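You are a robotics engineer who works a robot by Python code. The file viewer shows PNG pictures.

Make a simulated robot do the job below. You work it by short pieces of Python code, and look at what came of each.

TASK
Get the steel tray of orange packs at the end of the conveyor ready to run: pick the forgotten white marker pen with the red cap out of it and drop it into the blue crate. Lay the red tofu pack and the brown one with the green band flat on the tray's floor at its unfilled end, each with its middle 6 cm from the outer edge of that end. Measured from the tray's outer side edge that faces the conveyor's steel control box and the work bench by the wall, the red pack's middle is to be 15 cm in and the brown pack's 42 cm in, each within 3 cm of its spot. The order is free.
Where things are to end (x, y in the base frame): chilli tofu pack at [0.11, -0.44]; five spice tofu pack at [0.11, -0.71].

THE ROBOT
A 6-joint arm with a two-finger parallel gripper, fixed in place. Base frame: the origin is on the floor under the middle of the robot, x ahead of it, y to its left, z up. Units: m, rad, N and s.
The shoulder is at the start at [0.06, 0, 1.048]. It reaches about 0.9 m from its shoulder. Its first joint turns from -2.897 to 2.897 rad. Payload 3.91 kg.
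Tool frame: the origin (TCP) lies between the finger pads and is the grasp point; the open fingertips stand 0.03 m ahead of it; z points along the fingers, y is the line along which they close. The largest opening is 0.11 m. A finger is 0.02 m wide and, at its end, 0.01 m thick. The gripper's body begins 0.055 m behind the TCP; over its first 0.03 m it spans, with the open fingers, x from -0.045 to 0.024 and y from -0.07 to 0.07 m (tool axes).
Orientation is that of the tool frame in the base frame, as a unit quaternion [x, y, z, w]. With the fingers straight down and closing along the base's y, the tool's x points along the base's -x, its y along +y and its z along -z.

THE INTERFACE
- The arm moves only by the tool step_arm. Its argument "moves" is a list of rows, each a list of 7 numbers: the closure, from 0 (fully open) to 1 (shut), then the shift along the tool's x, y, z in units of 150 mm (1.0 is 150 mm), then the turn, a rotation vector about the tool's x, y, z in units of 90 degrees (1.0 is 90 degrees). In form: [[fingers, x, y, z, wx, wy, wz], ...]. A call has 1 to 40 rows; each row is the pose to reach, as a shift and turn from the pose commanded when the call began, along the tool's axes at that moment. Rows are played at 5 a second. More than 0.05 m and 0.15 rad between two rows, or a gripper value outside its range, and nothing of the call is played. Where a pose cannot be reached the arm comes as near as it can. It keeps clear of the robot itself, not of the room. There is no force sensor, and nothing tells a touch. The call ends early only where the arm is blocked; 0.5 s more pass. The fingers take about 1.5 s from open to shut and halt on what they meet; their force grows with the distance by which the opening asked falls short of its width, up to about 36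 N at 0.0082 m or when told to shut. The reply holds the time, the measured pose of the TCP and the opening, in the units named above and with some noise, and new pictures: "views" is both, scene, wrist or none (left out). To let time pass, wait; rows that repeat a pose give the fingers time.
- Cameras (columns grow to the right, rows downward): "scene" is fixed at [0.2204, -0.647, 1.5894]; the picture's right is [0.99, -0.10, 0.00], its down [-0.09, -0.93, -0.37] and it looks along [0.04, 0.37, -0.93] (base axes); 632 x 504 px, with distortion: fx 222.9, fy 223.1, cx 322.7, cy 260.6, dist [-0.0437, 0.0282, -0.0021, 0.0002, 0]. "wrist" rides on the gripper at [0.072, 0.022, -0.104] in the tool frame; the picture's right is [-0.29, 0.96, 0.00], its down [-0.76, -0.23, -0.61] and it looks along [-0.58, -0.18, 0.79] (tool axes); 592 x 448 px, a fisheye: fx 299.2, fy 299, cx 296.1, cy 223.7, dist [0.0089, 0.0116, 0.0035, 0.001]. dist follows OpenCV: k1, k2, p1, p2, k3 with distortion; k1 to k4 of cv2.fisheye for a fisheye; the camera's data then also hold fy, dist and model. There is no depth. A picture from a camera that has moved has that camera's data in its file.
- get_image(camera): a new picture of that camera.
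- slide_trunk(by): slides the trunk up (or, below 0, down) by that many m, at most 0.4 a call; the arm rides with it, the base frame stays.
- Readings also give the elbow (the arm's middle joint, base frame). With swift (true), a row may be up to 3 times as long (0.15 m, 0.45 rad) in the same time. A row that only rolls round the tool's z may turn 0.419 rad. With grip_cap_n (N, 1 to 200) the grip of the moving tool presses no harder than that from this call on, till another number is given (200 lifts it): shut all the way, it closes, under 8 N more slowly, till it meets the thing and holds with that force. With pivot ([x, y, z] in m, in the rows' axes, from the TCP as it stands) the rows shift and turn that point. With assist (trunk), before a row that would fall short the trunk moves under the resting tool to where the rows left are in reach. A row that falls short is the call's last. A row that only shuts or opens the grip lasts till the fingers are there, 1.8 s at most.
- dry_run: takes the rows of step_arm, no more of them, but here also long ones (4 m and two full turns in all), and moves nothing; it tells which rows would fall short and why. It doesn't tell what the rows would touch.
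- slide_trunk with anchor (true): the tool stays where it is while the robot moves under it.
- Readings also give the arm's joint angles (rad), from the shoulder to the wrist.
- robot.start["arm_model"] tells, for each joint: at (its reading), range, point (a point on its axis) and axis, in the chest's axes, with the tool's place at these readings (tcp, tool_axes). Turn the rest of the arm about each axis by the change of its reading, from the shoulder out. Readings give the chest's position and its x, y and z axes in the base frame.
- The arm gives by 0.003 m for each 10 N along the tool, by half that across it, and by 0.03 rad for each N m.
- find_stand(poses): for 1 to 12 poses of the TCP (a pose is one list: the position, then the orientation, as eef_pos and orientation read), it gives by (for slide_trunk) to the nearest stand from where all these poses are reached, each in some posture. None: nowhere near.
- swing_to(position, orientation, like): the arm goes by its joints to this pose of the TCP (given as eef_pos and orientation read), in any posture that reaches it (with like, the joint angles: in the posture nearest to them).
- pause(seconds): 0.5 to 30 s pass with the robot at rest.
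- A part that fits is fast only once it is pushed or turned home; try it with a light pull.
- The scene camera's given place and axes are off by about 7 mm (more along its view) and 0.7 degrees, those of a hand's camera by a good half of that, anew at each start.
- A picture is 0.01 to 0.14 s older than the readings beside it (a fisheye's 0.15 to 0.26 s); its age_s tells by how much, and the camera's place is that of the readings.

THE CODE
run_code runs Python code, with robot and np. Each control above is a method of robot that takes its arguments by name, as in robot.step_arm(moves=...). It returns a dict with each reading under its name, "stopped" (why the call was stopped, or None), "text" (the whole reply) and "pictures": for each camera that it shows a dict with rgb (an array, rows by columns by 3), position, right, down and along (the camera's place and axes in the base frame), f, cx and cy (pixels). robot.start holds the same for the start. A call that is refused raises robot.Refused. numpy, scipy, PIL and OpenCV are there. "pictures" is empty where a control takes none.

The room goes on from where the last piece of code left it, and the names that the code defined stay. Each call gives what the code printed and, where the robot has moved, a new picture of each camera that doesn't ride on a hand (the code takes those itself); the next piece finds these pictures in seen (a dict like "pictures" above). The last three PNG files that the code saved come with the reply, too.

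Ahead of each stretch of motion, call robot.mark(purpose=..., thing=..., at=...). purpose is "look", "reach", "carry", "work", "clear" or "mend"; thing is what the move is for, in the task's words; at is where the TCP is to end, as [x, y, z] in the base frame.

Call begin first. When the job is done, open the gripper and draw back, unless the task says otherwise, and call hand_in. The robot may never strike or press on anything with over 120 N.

Request:
begin()

```text
The code runs in /workdir/runs/start0.
clock: 0.0
eef_pos: [0.2769, -0.17, 1.3209]
orientation: [0.001, 1.0, 0.0, 0.0]
gripper_width: 0.11
joint angles: [0.667, -0.03, 0.0, 1.164, 0.0, 2.009, -0.667]
elbow: [0.0284, 0.0234, 1.4133]
trunk travel left (down, up): [-0.488, 0.102]
chest position: [-0.0012, 0.0003, 1.049]
chest axes: [[1.0, 0.0, 0.0], [0.0, 1.0, -0.0002], [0.0, 0.0002, 1.0]]
at 0 s; pictures: scene
```

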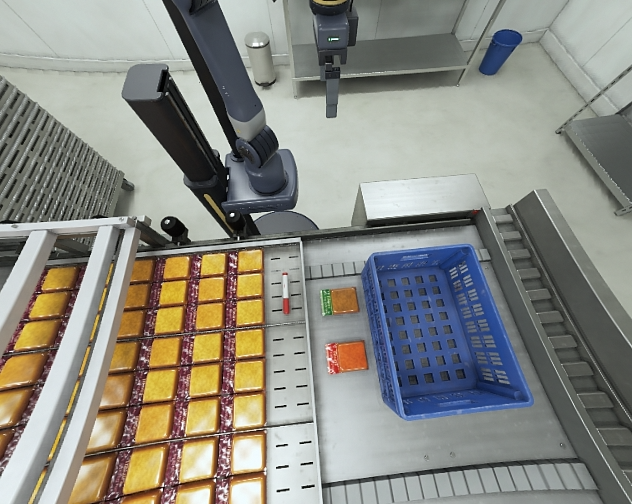

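```python
import cv2, pprint
from PIL import Image
s=robot.start
for k,v in s.items():
    if k!='pictures': print(k, v)
for k,v in s['pictures'].items():
    print(k,{a:(b if a!='rgb' else b.shape) for a,b in v.items()})
im=s['pictures']['scene']['rgb']
Image.fromarray(im).resize((1896,1512),Image.LANCZOS).save('scene0.png')
Image.fromarray(im[220:504,220:420]).resize((1000,1420),Image.LANCZOS).save('scene0c.png')
w=robot.get_image(camera='wrist')
print(w.keys())
print({a:(b if a!='rgb' else b.shape) for a,b in w['pictures']['wrist'].items()})
Image.fromarray(w['pictures']['wrist']['rgb']).resize((1184,896),Image.LANCZOS).save('wrist0.png')
```

```text
stopped None
text clock: 0.0
eef_pos: [0.2769, -0.17, 1.3209]
orientation: [0.001, 1.0, 0.0, 0.0]
gripper_width: 0.11
joint angles: [0.667, -0.03, 0.0, 1.164, 0.0, 2.009, -0.667]
elbow: [0.0284, 0.0234, 1.4133]
trunk travel left (down, up): [-0.488, 0.102]
chest position: [-0.0012, 0.0003, 1.049]
chest axes: [[1.0, 0.0, 0.0], [0.0, 1.0, -0.0002], [0.0, 0.0002, 1.0]]
clock 0.0
eef_pos [0.2769, -0.17, 1.3209]
orientation [0.001, 1.0, 0.0, 0.0]
gripper_width 0.11
joint angles [0.667, -0.03, 0.0, 1.164, 0.0, 2.009, -0.667]
elbow [0.0284, 0.0234, 1.4133]
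trunk travel left (down, up) [-0.488, 0.102]
chest position [-0.0012, 0.0003, 1.049]
chest axes [[1.0, 0.0, 0.0], [0.0, 1.0, -0.0002], [0.0, 0.0002, 1.0]]
arm_model {'at': [0.66637, -0.03054, 0.0, 1.16326, 0.0, 2.00887, -0.66637], 'range': [[-2.86234, 2.86234], [-1.46608, 2.05949], [0.0, 0.0], [0.03491, 2.6529], [-2.86234, 2.86234], [-2.00713, 2.00713], [-3.00197, 3.00197]], 'point': [[0.06, -0.0002, -0.1655], [0.06, -0.0002, 0.0002], [0.0574, 0.0018, 0.1093], [0.0277, 0.0251, 0.3631], [0.1143, -0.0429, 0.3815], [0.2769, -0.1708, 0.4784], [0.2769, -0.1708, 0.4084]], 'axis': [[0.0, 0.0002, -1.0], [0.6181, 0.7861, 0.0001], [0.0, 0.0, 0.0], [0.6181, 0.7861, 0.0001], [0.7119, -0.5598, 0.424], [0.6181, 0.7861, 0.0001], [0.0, 0.0002, -1.0]], 'slides': [False, False, False, False, False, False, False], 'tcp': [0.2769, -0.1708, 0.2734], 'tool_axes': [[-1.0, 0.0, 0.0], [0.0, 1.0, 0.0002], [0.0, 0.0002, -1.0]]}
scene {'position': array([ 0.2204, -0.647 ,  1.5894]), 'right': array([ 0.9948, -0.1015,  0.    ]), 'down': array([-0.0944, -0.9251, -0.3677]), 'along': array([ 0.0373,  0.3658, -0.93  ]), 'f': 222.9, 'cx': 322.7, 'cy': 260.6, 'fy': 223.1, 'dist': array([-0.0437,  0.0282, -0.0021,  0.0002,  0.    ]), 'model': 'radial', 'age_s': 0.121, 'rgb': (504, 632, 3)}
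wrist {'position': array([ 0.2033, -0.1487,  1.4248]), 'right': array([ 0.2904,  0.9569, -0.001 ]), 'down': array([ 0.7596, -0.2299,  0.6085]), 'along': array([ 0.582 , -0.1776, -0.7936]), 'f': 299.2, 'cx': 296.1, 'cy': 223.7, 'fy': 299.0, 'dist': array([0.0089, 0.0116, 0.0035, 0.001 ]), 'model': 'fisheye', 'age_s': 0.236, 'rgb': (448, 592, 3)}
dict_keys(['stopped', 'text', 'taken', 'pictures'])
{'position': array([ 0.2033, -0.1487,  1.4248]), 'right': array([ 0.2904,  0.9569, -0.001 ]), 'down': array([ 0.7596, -0.2299,  0.6085]), 'along': array([ 0.582 , -0.1776, -0.7936]), 'f': 299.2, 'cx': 296.1, 'cy': 223.7, 'fy': 299.0, 'dist': array([0.0089, 0.0116, 0.0035, 0.001 ]), 'model': 'fisheye', 'age_s': 0.236, 'rgb': (448, 592, 3)}
at 0 s; pictures: scene0.png, scene0c.png, wrist0.png
```

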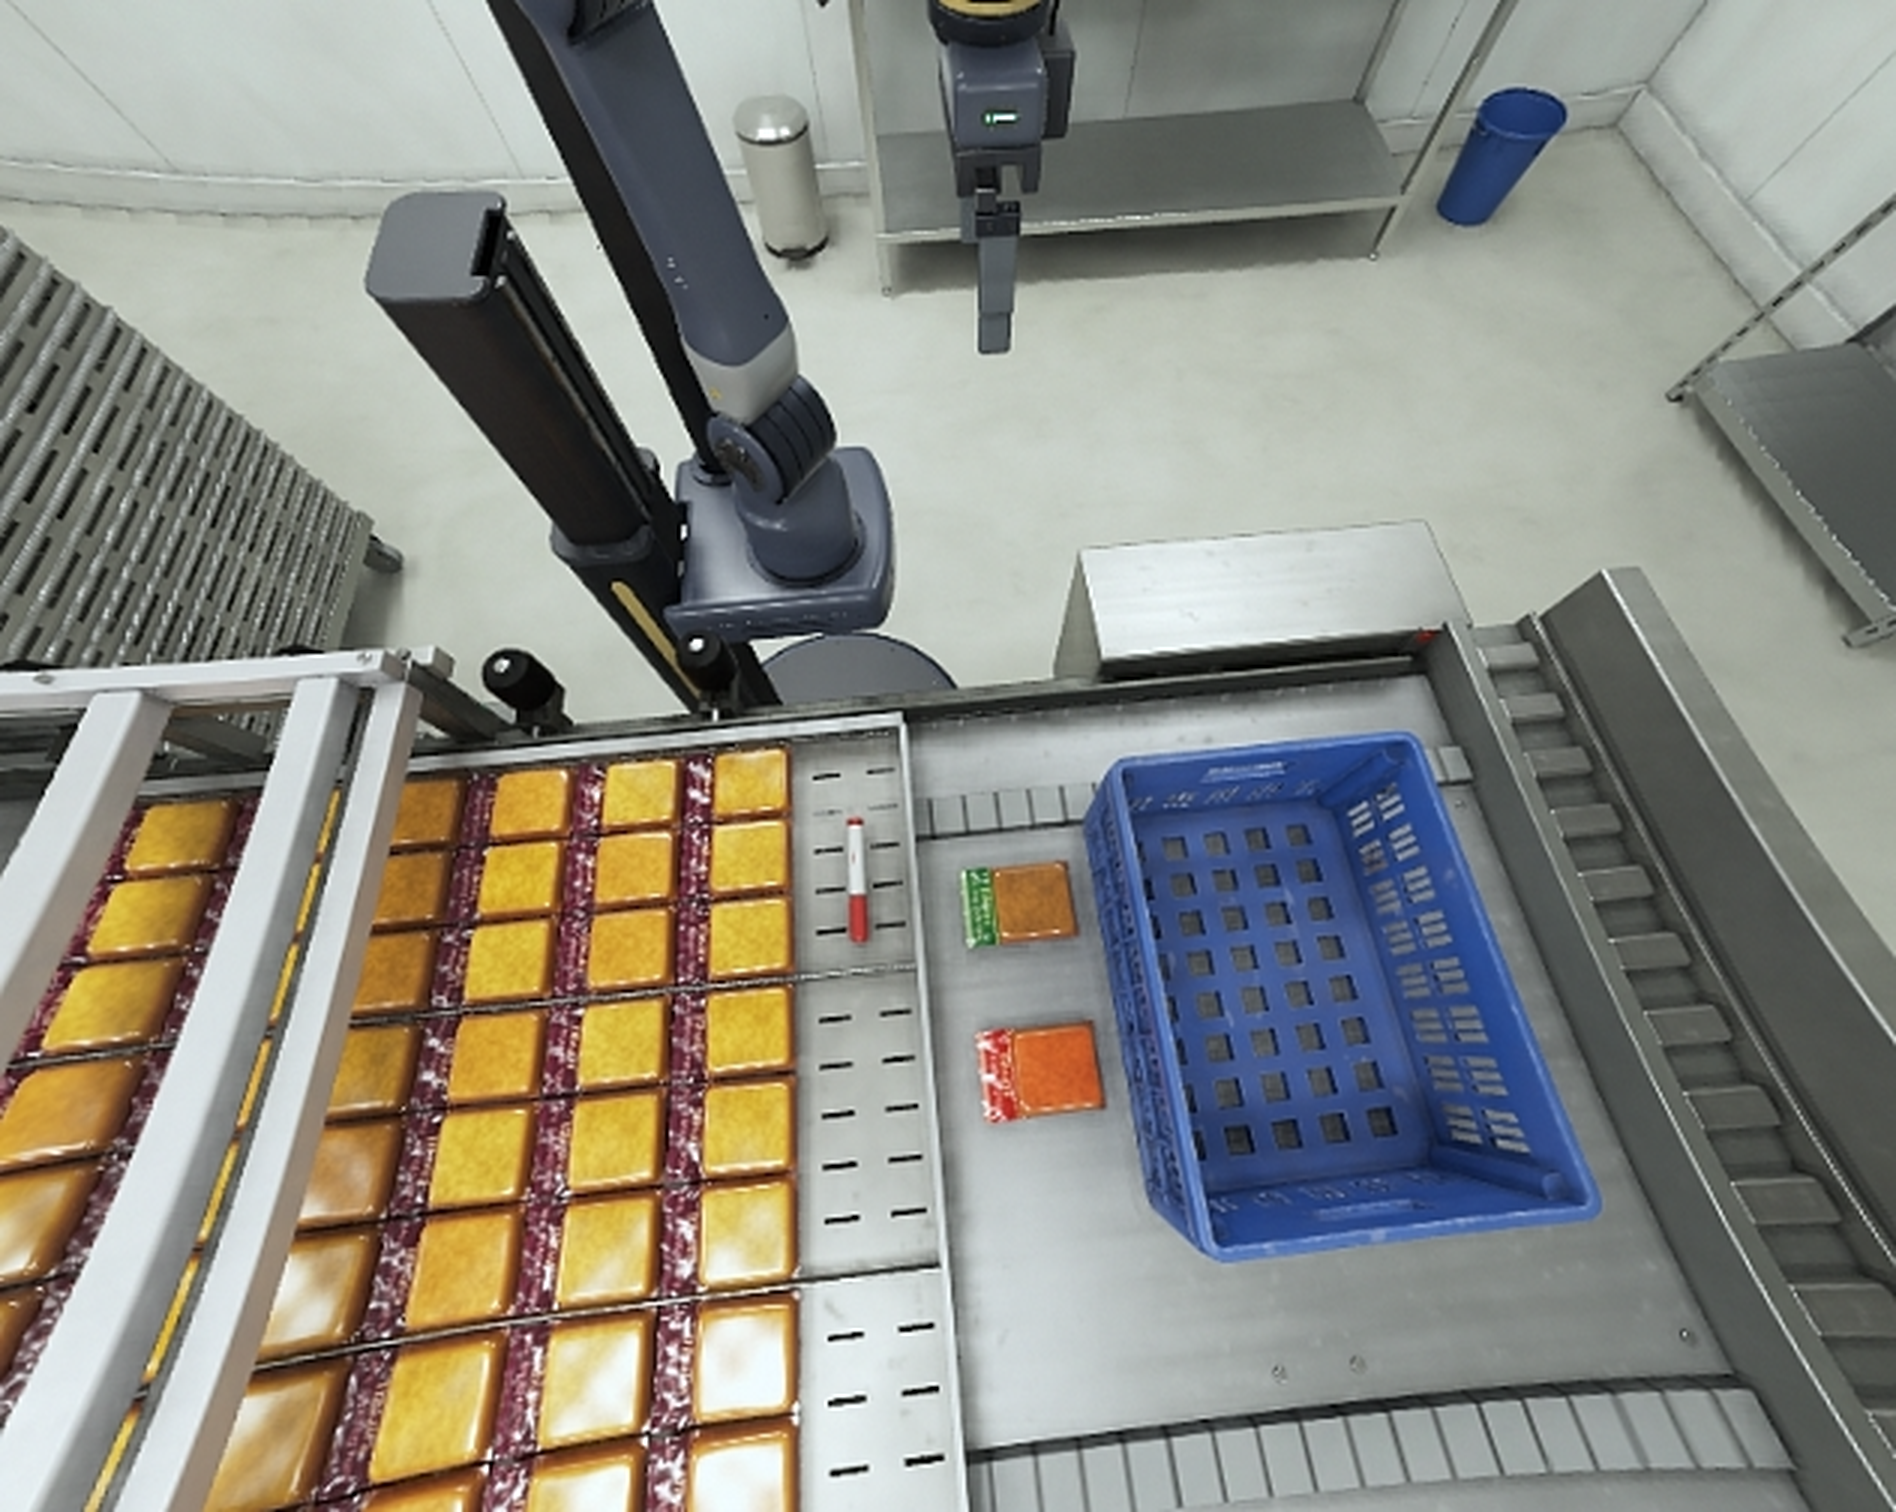

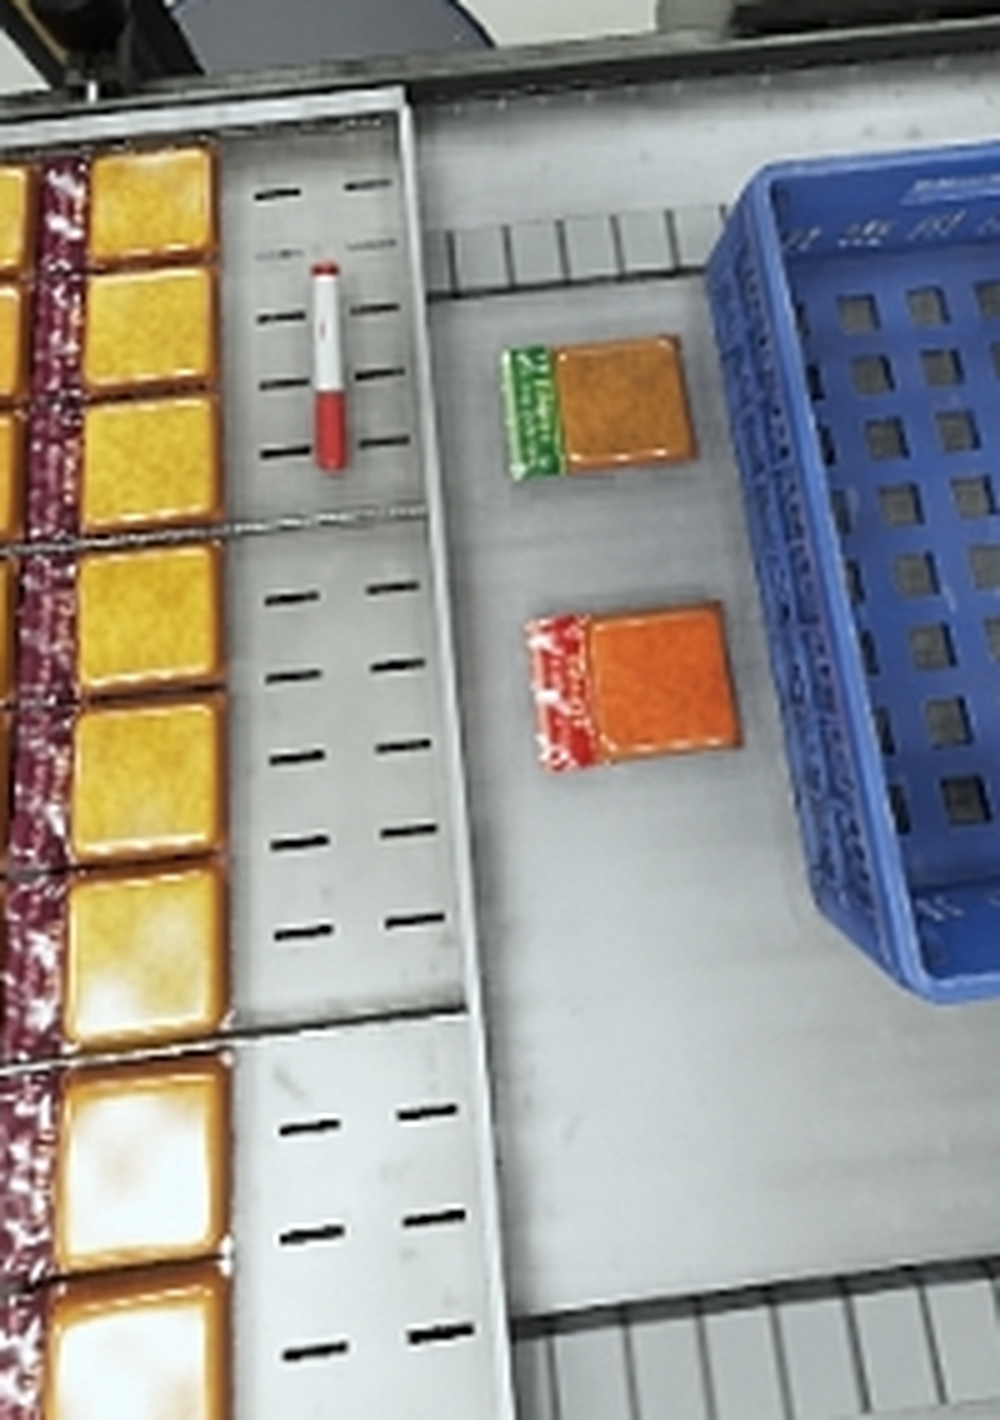

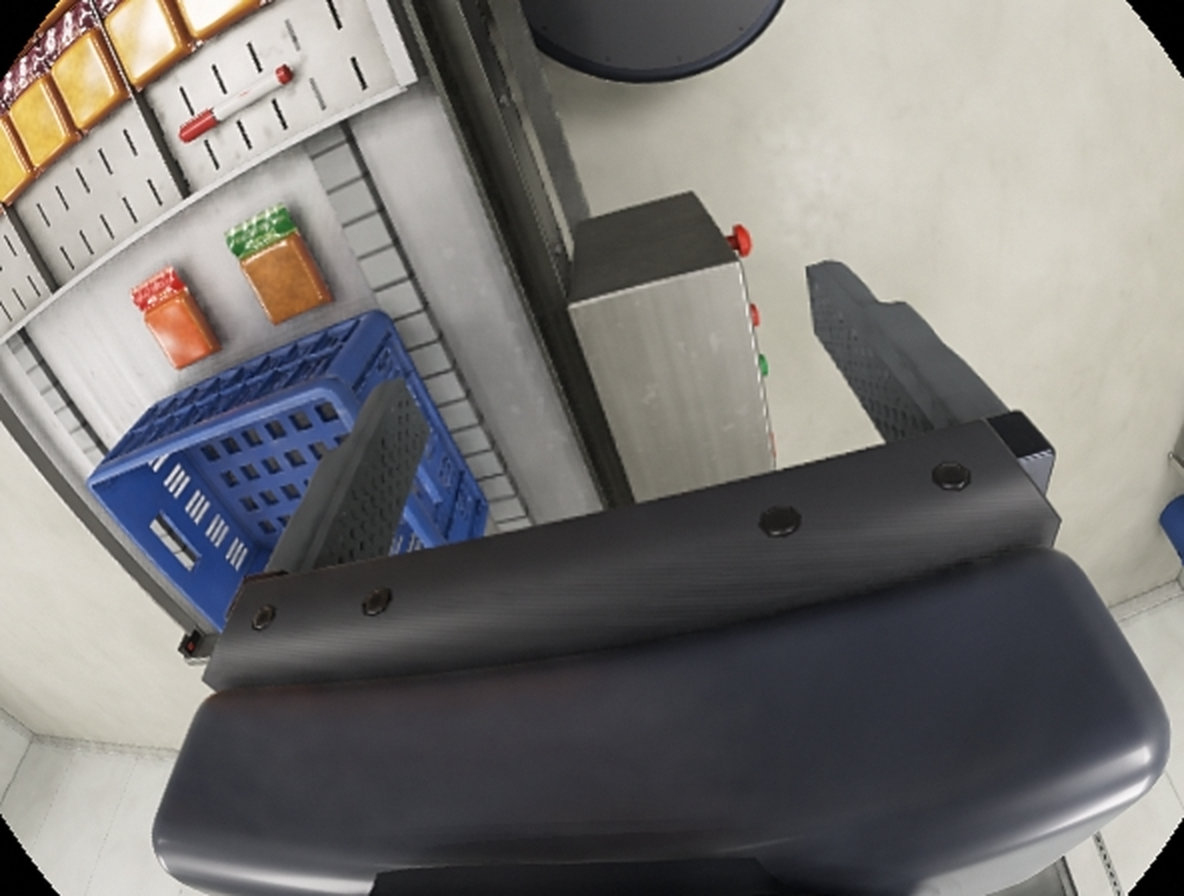

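```python
from scipy.spatial.transform import Rotation as Rot
S0=s['pictures']['scene']; W0=w['pictures']['wrist']
def Kof(c): return np.array([[c['f'],0,c['cx']],[0,c['fy'],c['cy']],[0,0,1.]])
def Rof(c):
    R=np.array([c['right'],c['down'],c['along']],float).T
    u,_,vt=np.linalg.svd(R); return u@vt
def ray(c,uv):
    p=np.array(uv,float).reshape(-1,1,2)
    if c['model']=='fisheye':
        x=(p[:,0,0]-c['cx'])/c['f']; y=(p[:,0,1]-c['cy'])/c['fy']
        rd=np.hypot(x,y); th=rd.copy(); k=c['dist']
        for _ in range(30):
            th=rd/(1+k[0]*th**2+k[1]*th**4+k[2]*th**6+k[3]*th**8)
        d=np.stack([np.sin(th)*x/np.maximum(rd,1e-9),np.sin(th)*y/np.maximum(rd,1e-9),np.cos(th)],1)
    else:
        n=cv2.undistortPointsIter(p,Kof(c),np.array(c['dist']),None,None,(cv2.TERM_CRITERIA_COUNT|cv2.TERM_CRITERIA_EPS,100,1e-9)).reshape(-1,2)
        d=np.c_[n,np.ones(len(n))]
    d=d/np.linalg.norm(d,axis=1,keepdims=True)
    d=d@Rof(c).T
    return d[0] if np.ndim(uv)==1 else d
def proj(c,P):
    P=np.array(P,float); one=P.ndim==1
    q=(P.reshape(-1,3)-c['position'])@Rof(c)
    if c['model']=='fisheye':
        r=np.hypot(q[:,0],q[:,1]); th=np.arctan2(r,q[:,2]); k=c['dist']
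        rd=th*(1+k[0]*th**2+k[1]*th**4+k[2]*th**6+k[3]*th**8)
        uv=np.stack([c['cx']+c['f']*rd*q[:,0]/np.maximum(r,1e-9),c['cy']+c['fy']*rd*q[:,1]/np.maximum(r,1e-9)],1)
    else:
        uv=cv2.projectPoints(q.reshape(-1,1,3),np.zeros(3),np.zeros(3),Kof(c),np.array(c['dist']))[0].reshape(-1,2)
    return uv[0] if one else uv
def onz(c,uv,z):
    d=ray(c,uv); o=np.array(c['position'])
    if d.ndim==1: return o+d*(z-o[2])/d[2]
    return o+d*((z-o[2])/d[:,2])[:,None]
def tri(*obs):
    A=np.zeros((3,3)); b=np.zeros(3)
    for c,uv in obs:
        d=ray(c,uv); M=np.eye(3)-np.outer(d,d); A+=M; b+=M@c['position']
    P=np.linalg.solve(A,b)
    return P,[np.round(proj(c,P)-np.array(uv),1) for c,uv in obs]
def crop(c,x0,y0,x1,y1,k,name,grid=10):
    im=c['rgb'][y0:y1,x0:x1]
    big=cv2.resize(im,None,fx=k,fy=k,interpolation=cv2.INTER_CUBIC).copy()
    for x in range((x0//grid+1)*grid,x1,grid):
        X=int((x-x0+.5)*k); cv2.line(big,(X,0),(X,8),(255,0,255),1); cv2.putText(big,str(x),(X-12,20),0,.4,(255,0,255),1)
        for y in range((y0//grid+1)*grid,y1,grid):
            Y=int((y-y0+.5)*k); cv2.circle(big,(X,Y),1,(0,255,255),-1)
    for y in range((y0//grid+1)*grid,y1,grid):
        Y=int((y-y0+.5)*k); cv2.line(big,(0,Y),(8,Y),(255,0,255),1); cv2.putText(big,str(y),(10,Y+4),0,.4,(255,0,255),1)
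    Image.fromarray(big).save(name)
def avg(cam,n=6):
    cs=[robot.get_image(camera=cam)['pictures'][cam] for _ in range(n)]
    c=dict(cs[-1]); c['rgb']=np.mean([x['rgb'] for x in cs],0).round().astype(np.uint8)
    for k in ('position','right','down','along'): c[k]=np.mean([x[k] for x in cs],0)
    return c
S0=avg('scene'); W0=avg('wrist')
crop(S0,250,225,390,390,8,'a.png')
crop(W0,50,0,230,200,7,'b.png')
```

```text
at 0 s; pictures: a.png, b.png
```

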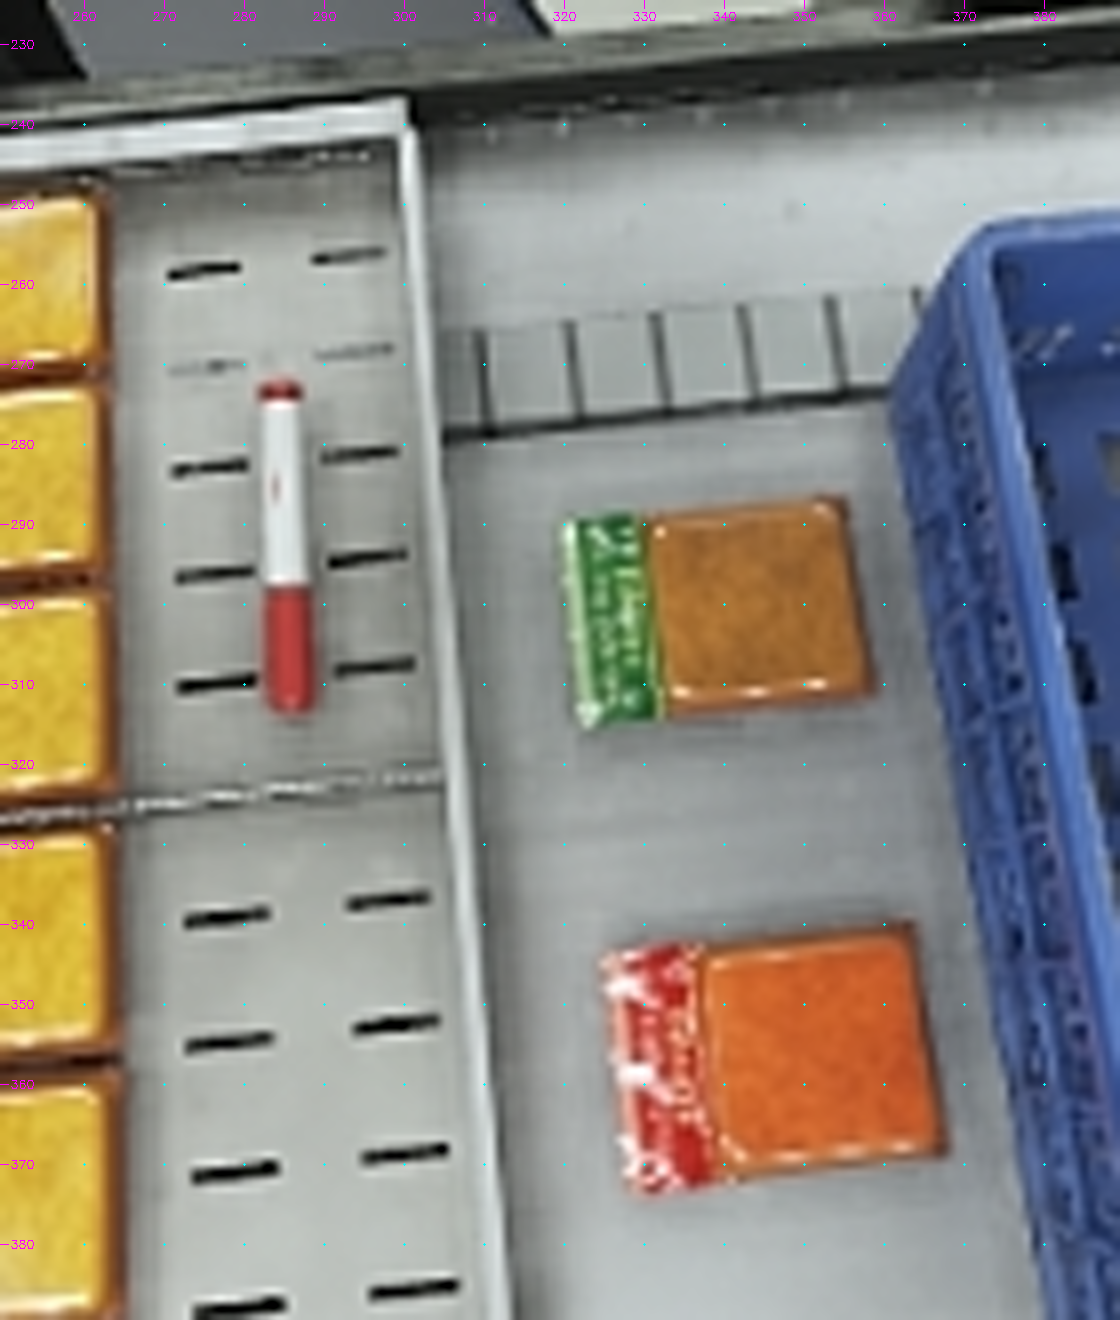

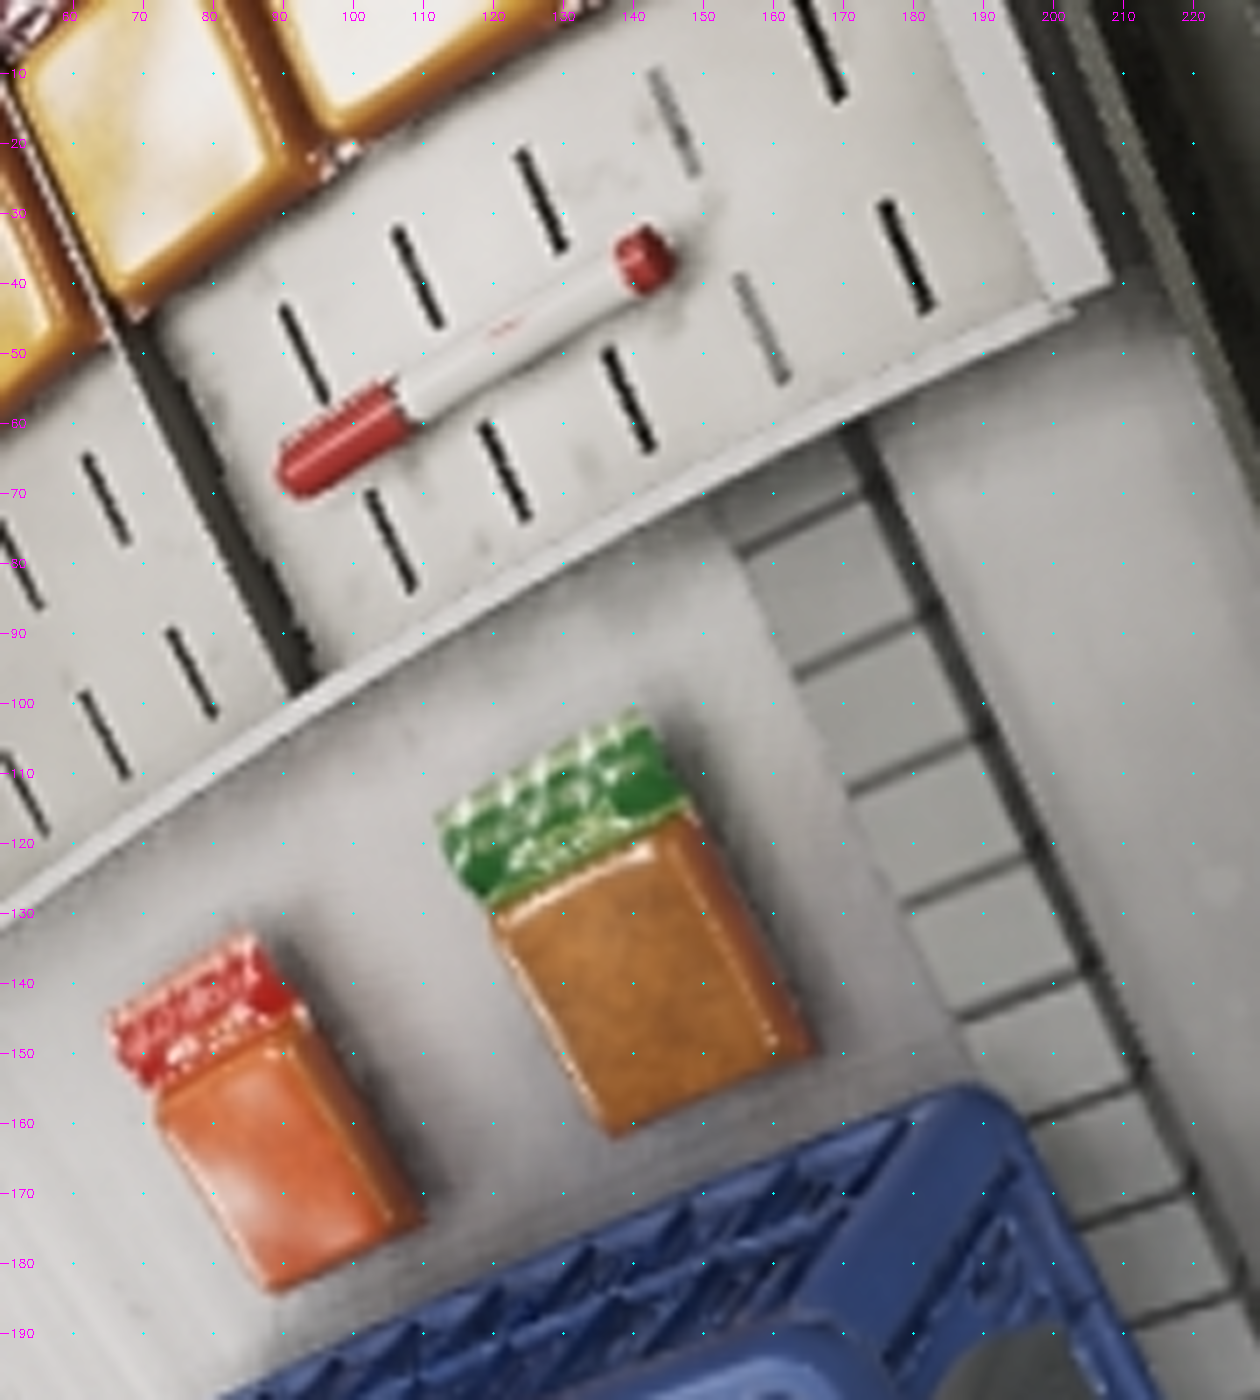

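```python
sc=lambda X,Y:(250+X/8-.5,225+Y/8-.5)
wr=lambda X,Y:(50+X/7-.5,Y/7-.5)
pairs={'r1':((348,256),(906,257)),'r2':((355,352),(763,328)),'r3':((360,456),(629,399)),'r4':((368,559),(505,472)),'r5':((375,667),(391,542)),
'l2':((205,367),(675,122)),'l3':((210,468),(541,201)),'l4':((215,575),(418,277)),
'l6':((227,917),(106,498)),'r6':((388,902),(192,674)),'r7':((396,1025),(105,735)),
'pen_end':((281,388),(648,260)),'cap_start':((288,587),(398,404)),'cap_end':((290,708),(285,474)),
'traycorner':((405,98),(1112,283)),
'br_c1':((846,496),(820,1055)),'br_c2':((875,695),(615,1138)),'gr_c1':((562,517),(642,708)),'gr_c2':((580,730),(435,818)),
'rd_c1':((913,924),(425,1222)),'rd_c2':((948,1156),(275,1295)),'rd_c3':((600,955),(250,928)),'rd_c4':((630,1197),(106,1015)),
'ch1':((492,435),(738,555)),'ch2':((580,421),(795,680)),'ch3':((668,412),(848,797)),
}
for k,(a,b) in pairs.items():
    P,e=tri((S0,sc(*a)),(W0,wr(*b))); print(k,P.round(4),e)
crop(S0,350,230,550,430,6,'a.png')
crop(W0,20,130,280,350,5,'b.png')
```

```text
r1 [ 0.147  -0.345   0.8861] [array([-0.6,  0. ]), array([0.5, 1. ])]
r2 [ 0.1472 -0.3886  0.8856] [array([-0.7,  0. ]), array([0.5, 1.1])]
r3 [ 0.1467 -0.4334  0.8836] [array([-0.7,  0. ]), array([0.5, 1. ])]
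r4 [ 0.1475 -0.477   0.8848] [array([-0.7,  0. ]), array([0.5, 1. ])]
r5 [ 0.1477 -0.5206  0.8855] [array([-0.7,  0.1]), array([0.5, 1. ])]
l2 [ 0.0851 -0.3889  0.8856] [array([-0.5, -0. ]), array([0.4, 0.8])]
l3 [ 0.0857 -0.4328  0.8855] [array([-0.6,  0. ]), array([0.5, 0.9])]
l4 [ 0.0857 -0.4771  0.884 ] [array([-0.8,  0. ]), array([0.6, 1.1])]
l6 [ 0.0863 -0.6085  0.8843] [array([-0.8,  0. ]), array([0.6, 1. ])]
r6 [ 0.1475 -0.6091  0.8844] [array([-0.6,  0.1]), array([0.4, 0.8])]
r7 [ 0.1475 -0.6527  0.8845] [array([-0.7,  0.1]), array([0.5, 0.8])]
pen_end [ 0.1175 -0.4053  0.8972] [array([-0.7,  0. ]), array([0.5, 1.1])]
cap_start [ 0.1171 -0.4888  0.9009] [array([-0.8,  0. ]), array([0.6, 1.1])]
cap_end [ 0.1153 -0.5351  0.8973] [array([-0.8,  0. ]), array([0.6, 1.1])]
traycorner [ 0.1776 -0.289   0.9182] [array([-0.7,  0.1]), array([0.6, 1.3])]
br_c1 [ 0.3431 -0.4704  0.8821] [array([-0.7,  0.2]), array([0.5, 0.9])]
br_c2 [ 0.3421 -0.5513  0.8823] [array([-0.7,  0.2]), array([0.5, 0.9])]
gr_c1 [ 0.2265 -0.4683  0.8871] [array([-0.8,  0.1]), array([0.6, 1.1])]
gr_c2 [ 0.2259 -0.5526  0.8828] [array([-0.6,  0.1]), array([0.4, 0.8])]
rd_c1 [ 0.3419 -0.6374  0.8835] [array([-1. ,  0.2]), array([0.6, 1.1])]
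rd_c2 [ 0.3418 -0.7174  0.8839] [array([-0.9,  0.2]), array([0.5, 0.9])]
rd_c3 [ 0.2256 -0.6359  0.8861] [array([-0.4,  0.1]), array([0.3, 0.5])]
rd_c4 [ 0.2263 -0.719   0.8806] [array([-1. ,  0.1]), array([0.6, 1. ])]
ch1 [ 0.2005 -0.4273  0.8748] [array([-0.9,  0.1]), array([0.7, 1.3])]
ch2 [ 0.2386 -0.4259  0.8778] [array([-0.6,  0.1]), array([0.4, 0.9])]
ch3 [ 0.2756 -0.4261  0.8787] [array([-0.6,  0.1]), array([0.4, 0.9])]
at 0 s; pictures: a.png, b.png
```

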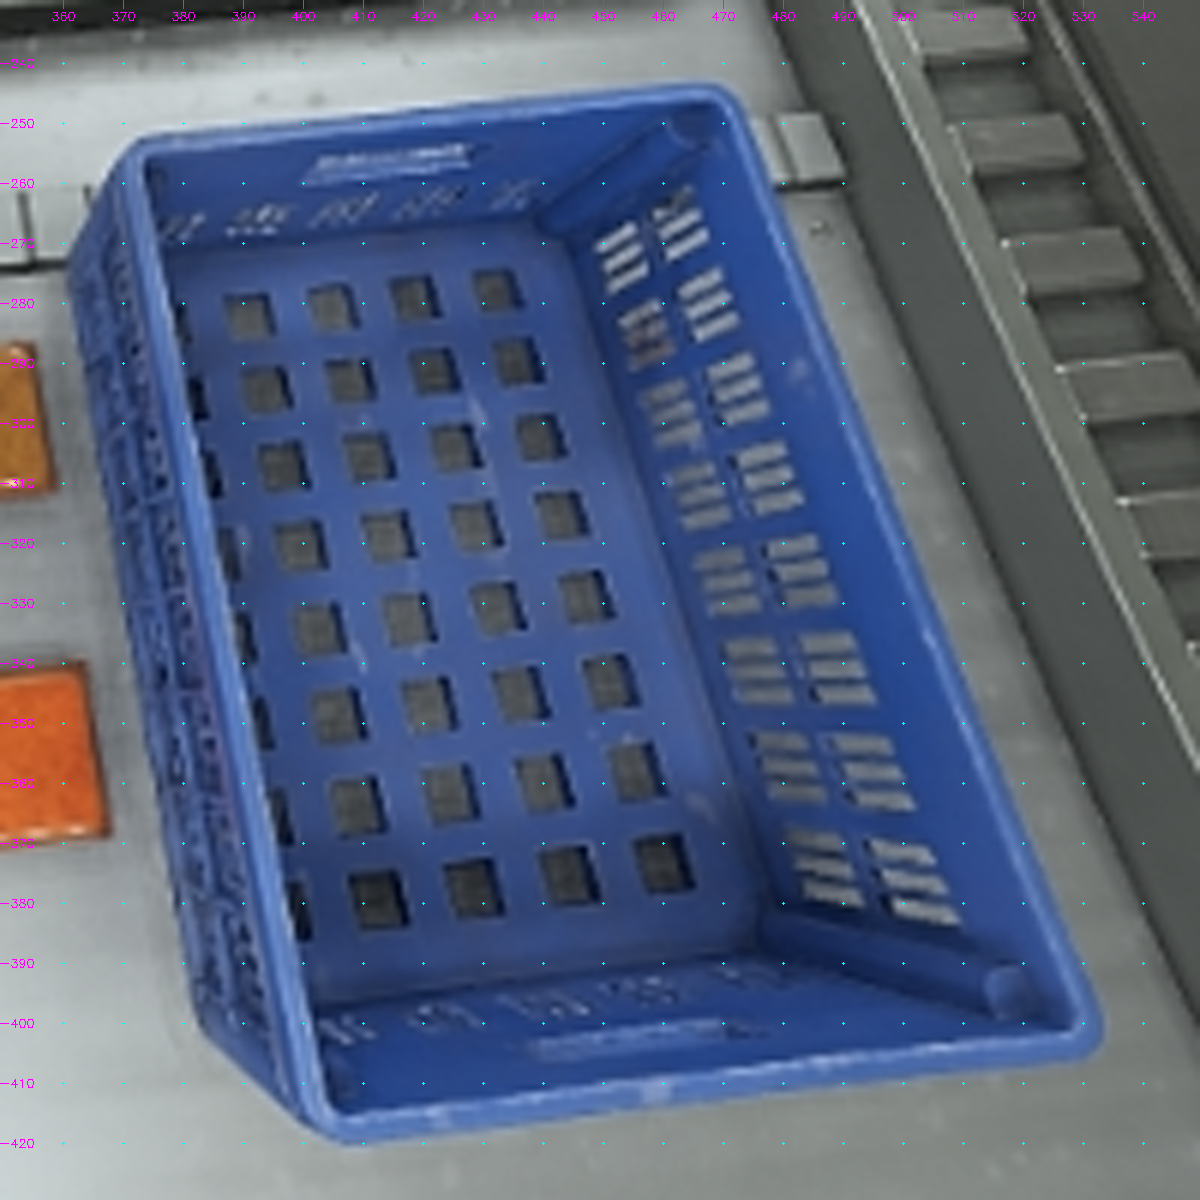

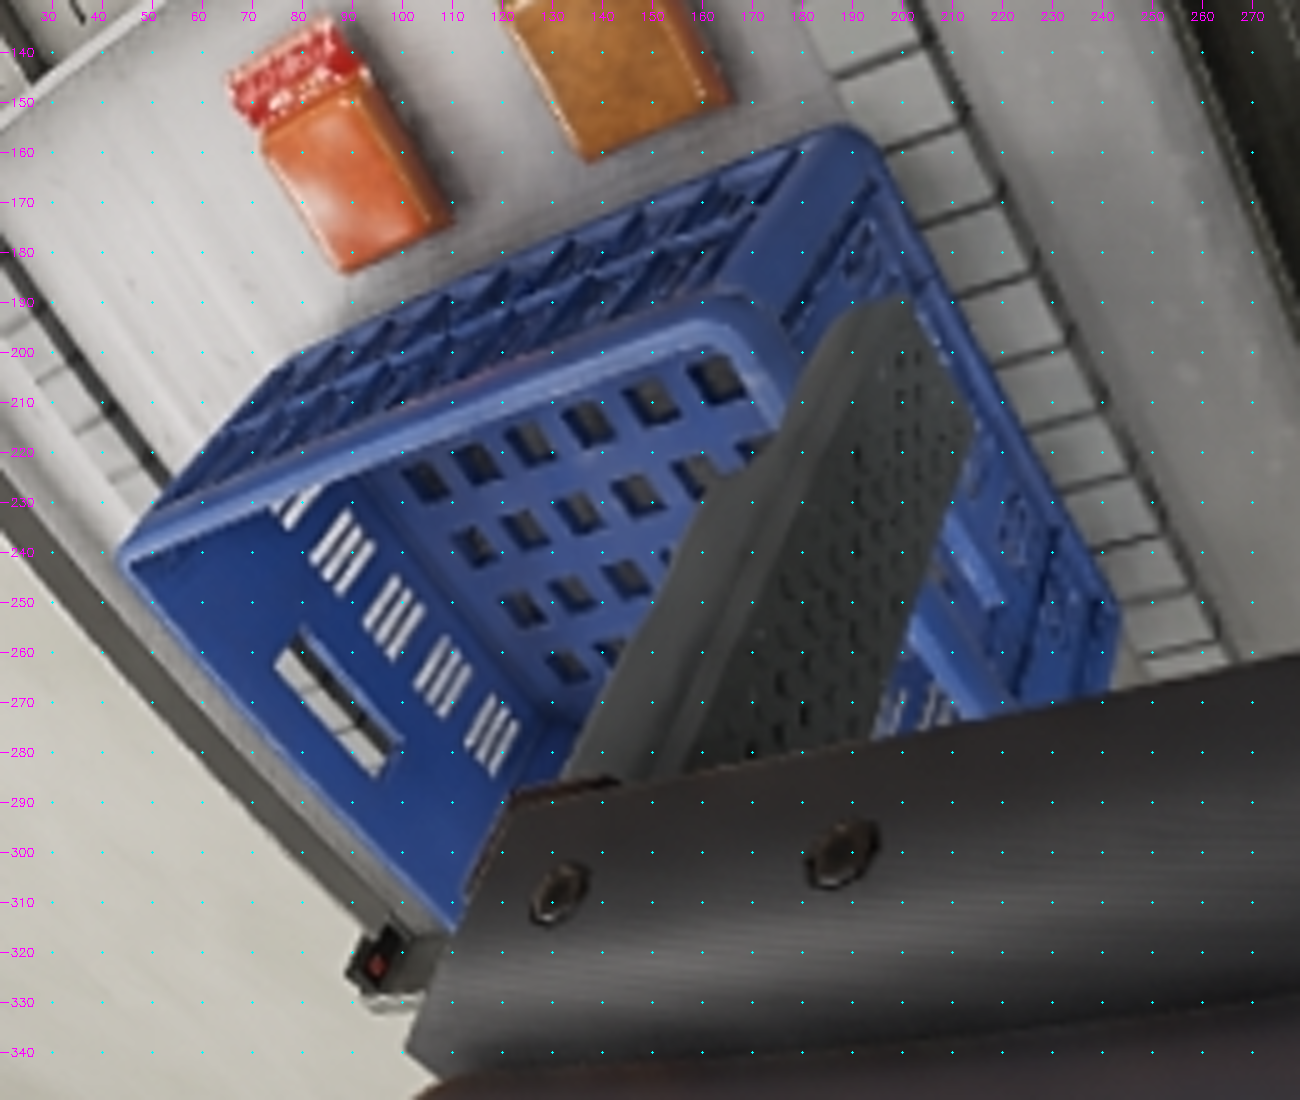

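```python
sc2=lambda X,Y:(350+X/6-.5,230+Y/6-.5)
wr2=lambda X,Y:(20+X/5-.5,130+Y/5-.5)
for k,(a,b) in {'near':((140,148),(718,325)),'far':((325,1125),(124,556))}.items():
    P,e=tri((S0,sc2(*a)),(W0,wr2(*b))); print(k,P.round(4),e)
zr=P[2]
for a in [(140,148),(720,92),(1095,1035),(325,1125)]: print(onz(S0,sc2(*a),zr).round(3))
def ortho(c,z,x0,x1,y0,y1,res,name=None,step=0.02):
    xs=np.arange(x0,x1,res); ys=np.arange(y1,y0,-res)
    X,Y=np.meshgrid(xs,ys); P=np.stack([X.ravel(),Y.ravel(),np.full(X.size,z)],1)
    uv=proj(c,P).reshape(len(ys),len(xs),2).astype(np.float32)
    im=cv2.remap(c['rgb'],uv[...,0],uv[...,1],cv2.INTER_CUBIC).copy()
    if step:
        for x in np.arange(np.ceil(x0/step)*step,x1,step):
            i=int(round((x-x0)/res)); cv2.putText(im,'%.2f'%x,(i-14,12),0,.38,(255,0,255),1)
            for y in np.arange(np.ceil(y0/step)*step,y1,step):
                j=int(round((y1-y)/res)); cv2.circle(im,(i,j),1,(0,255,255),-1)
        for y in np.arange(np.ceil(y0/step)*step,y1,step):
            j=int(round((y1-y)/res)); cv2.putText(im,'%.2f'%y,(0,j+4),0,.38,(255,0,255),1)
    if name: Image.fromarray(im).save(name)
    return im
ortho(S0,0.885,-0.1,0.42,-0.88,-0.26,0.0005,'a.png')
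ortho(W0,0.885,-0.1,0.42,-0.88,-0.26,0.0005,'b.png')
crop(S0,0,150,330,504,4,'c.png',20)
```

```text
near [ 0.374  -0.4258  1.0361] [array([-1.9,  0.6]), array([1.4, 2.8])]
far [ 0.3749 -0.8033  1.0321] [array([-1.6,  0.3]), array([0.7, 1.2])]
[ 0.381 -0.423  1.032]
[ 0.657 -0.423  1.032]
[ 0.66  -0.803  1.032]
[ 0.378 -0.803  1.032]
at 0 s; pictures: a.png, b.png, c.png
```

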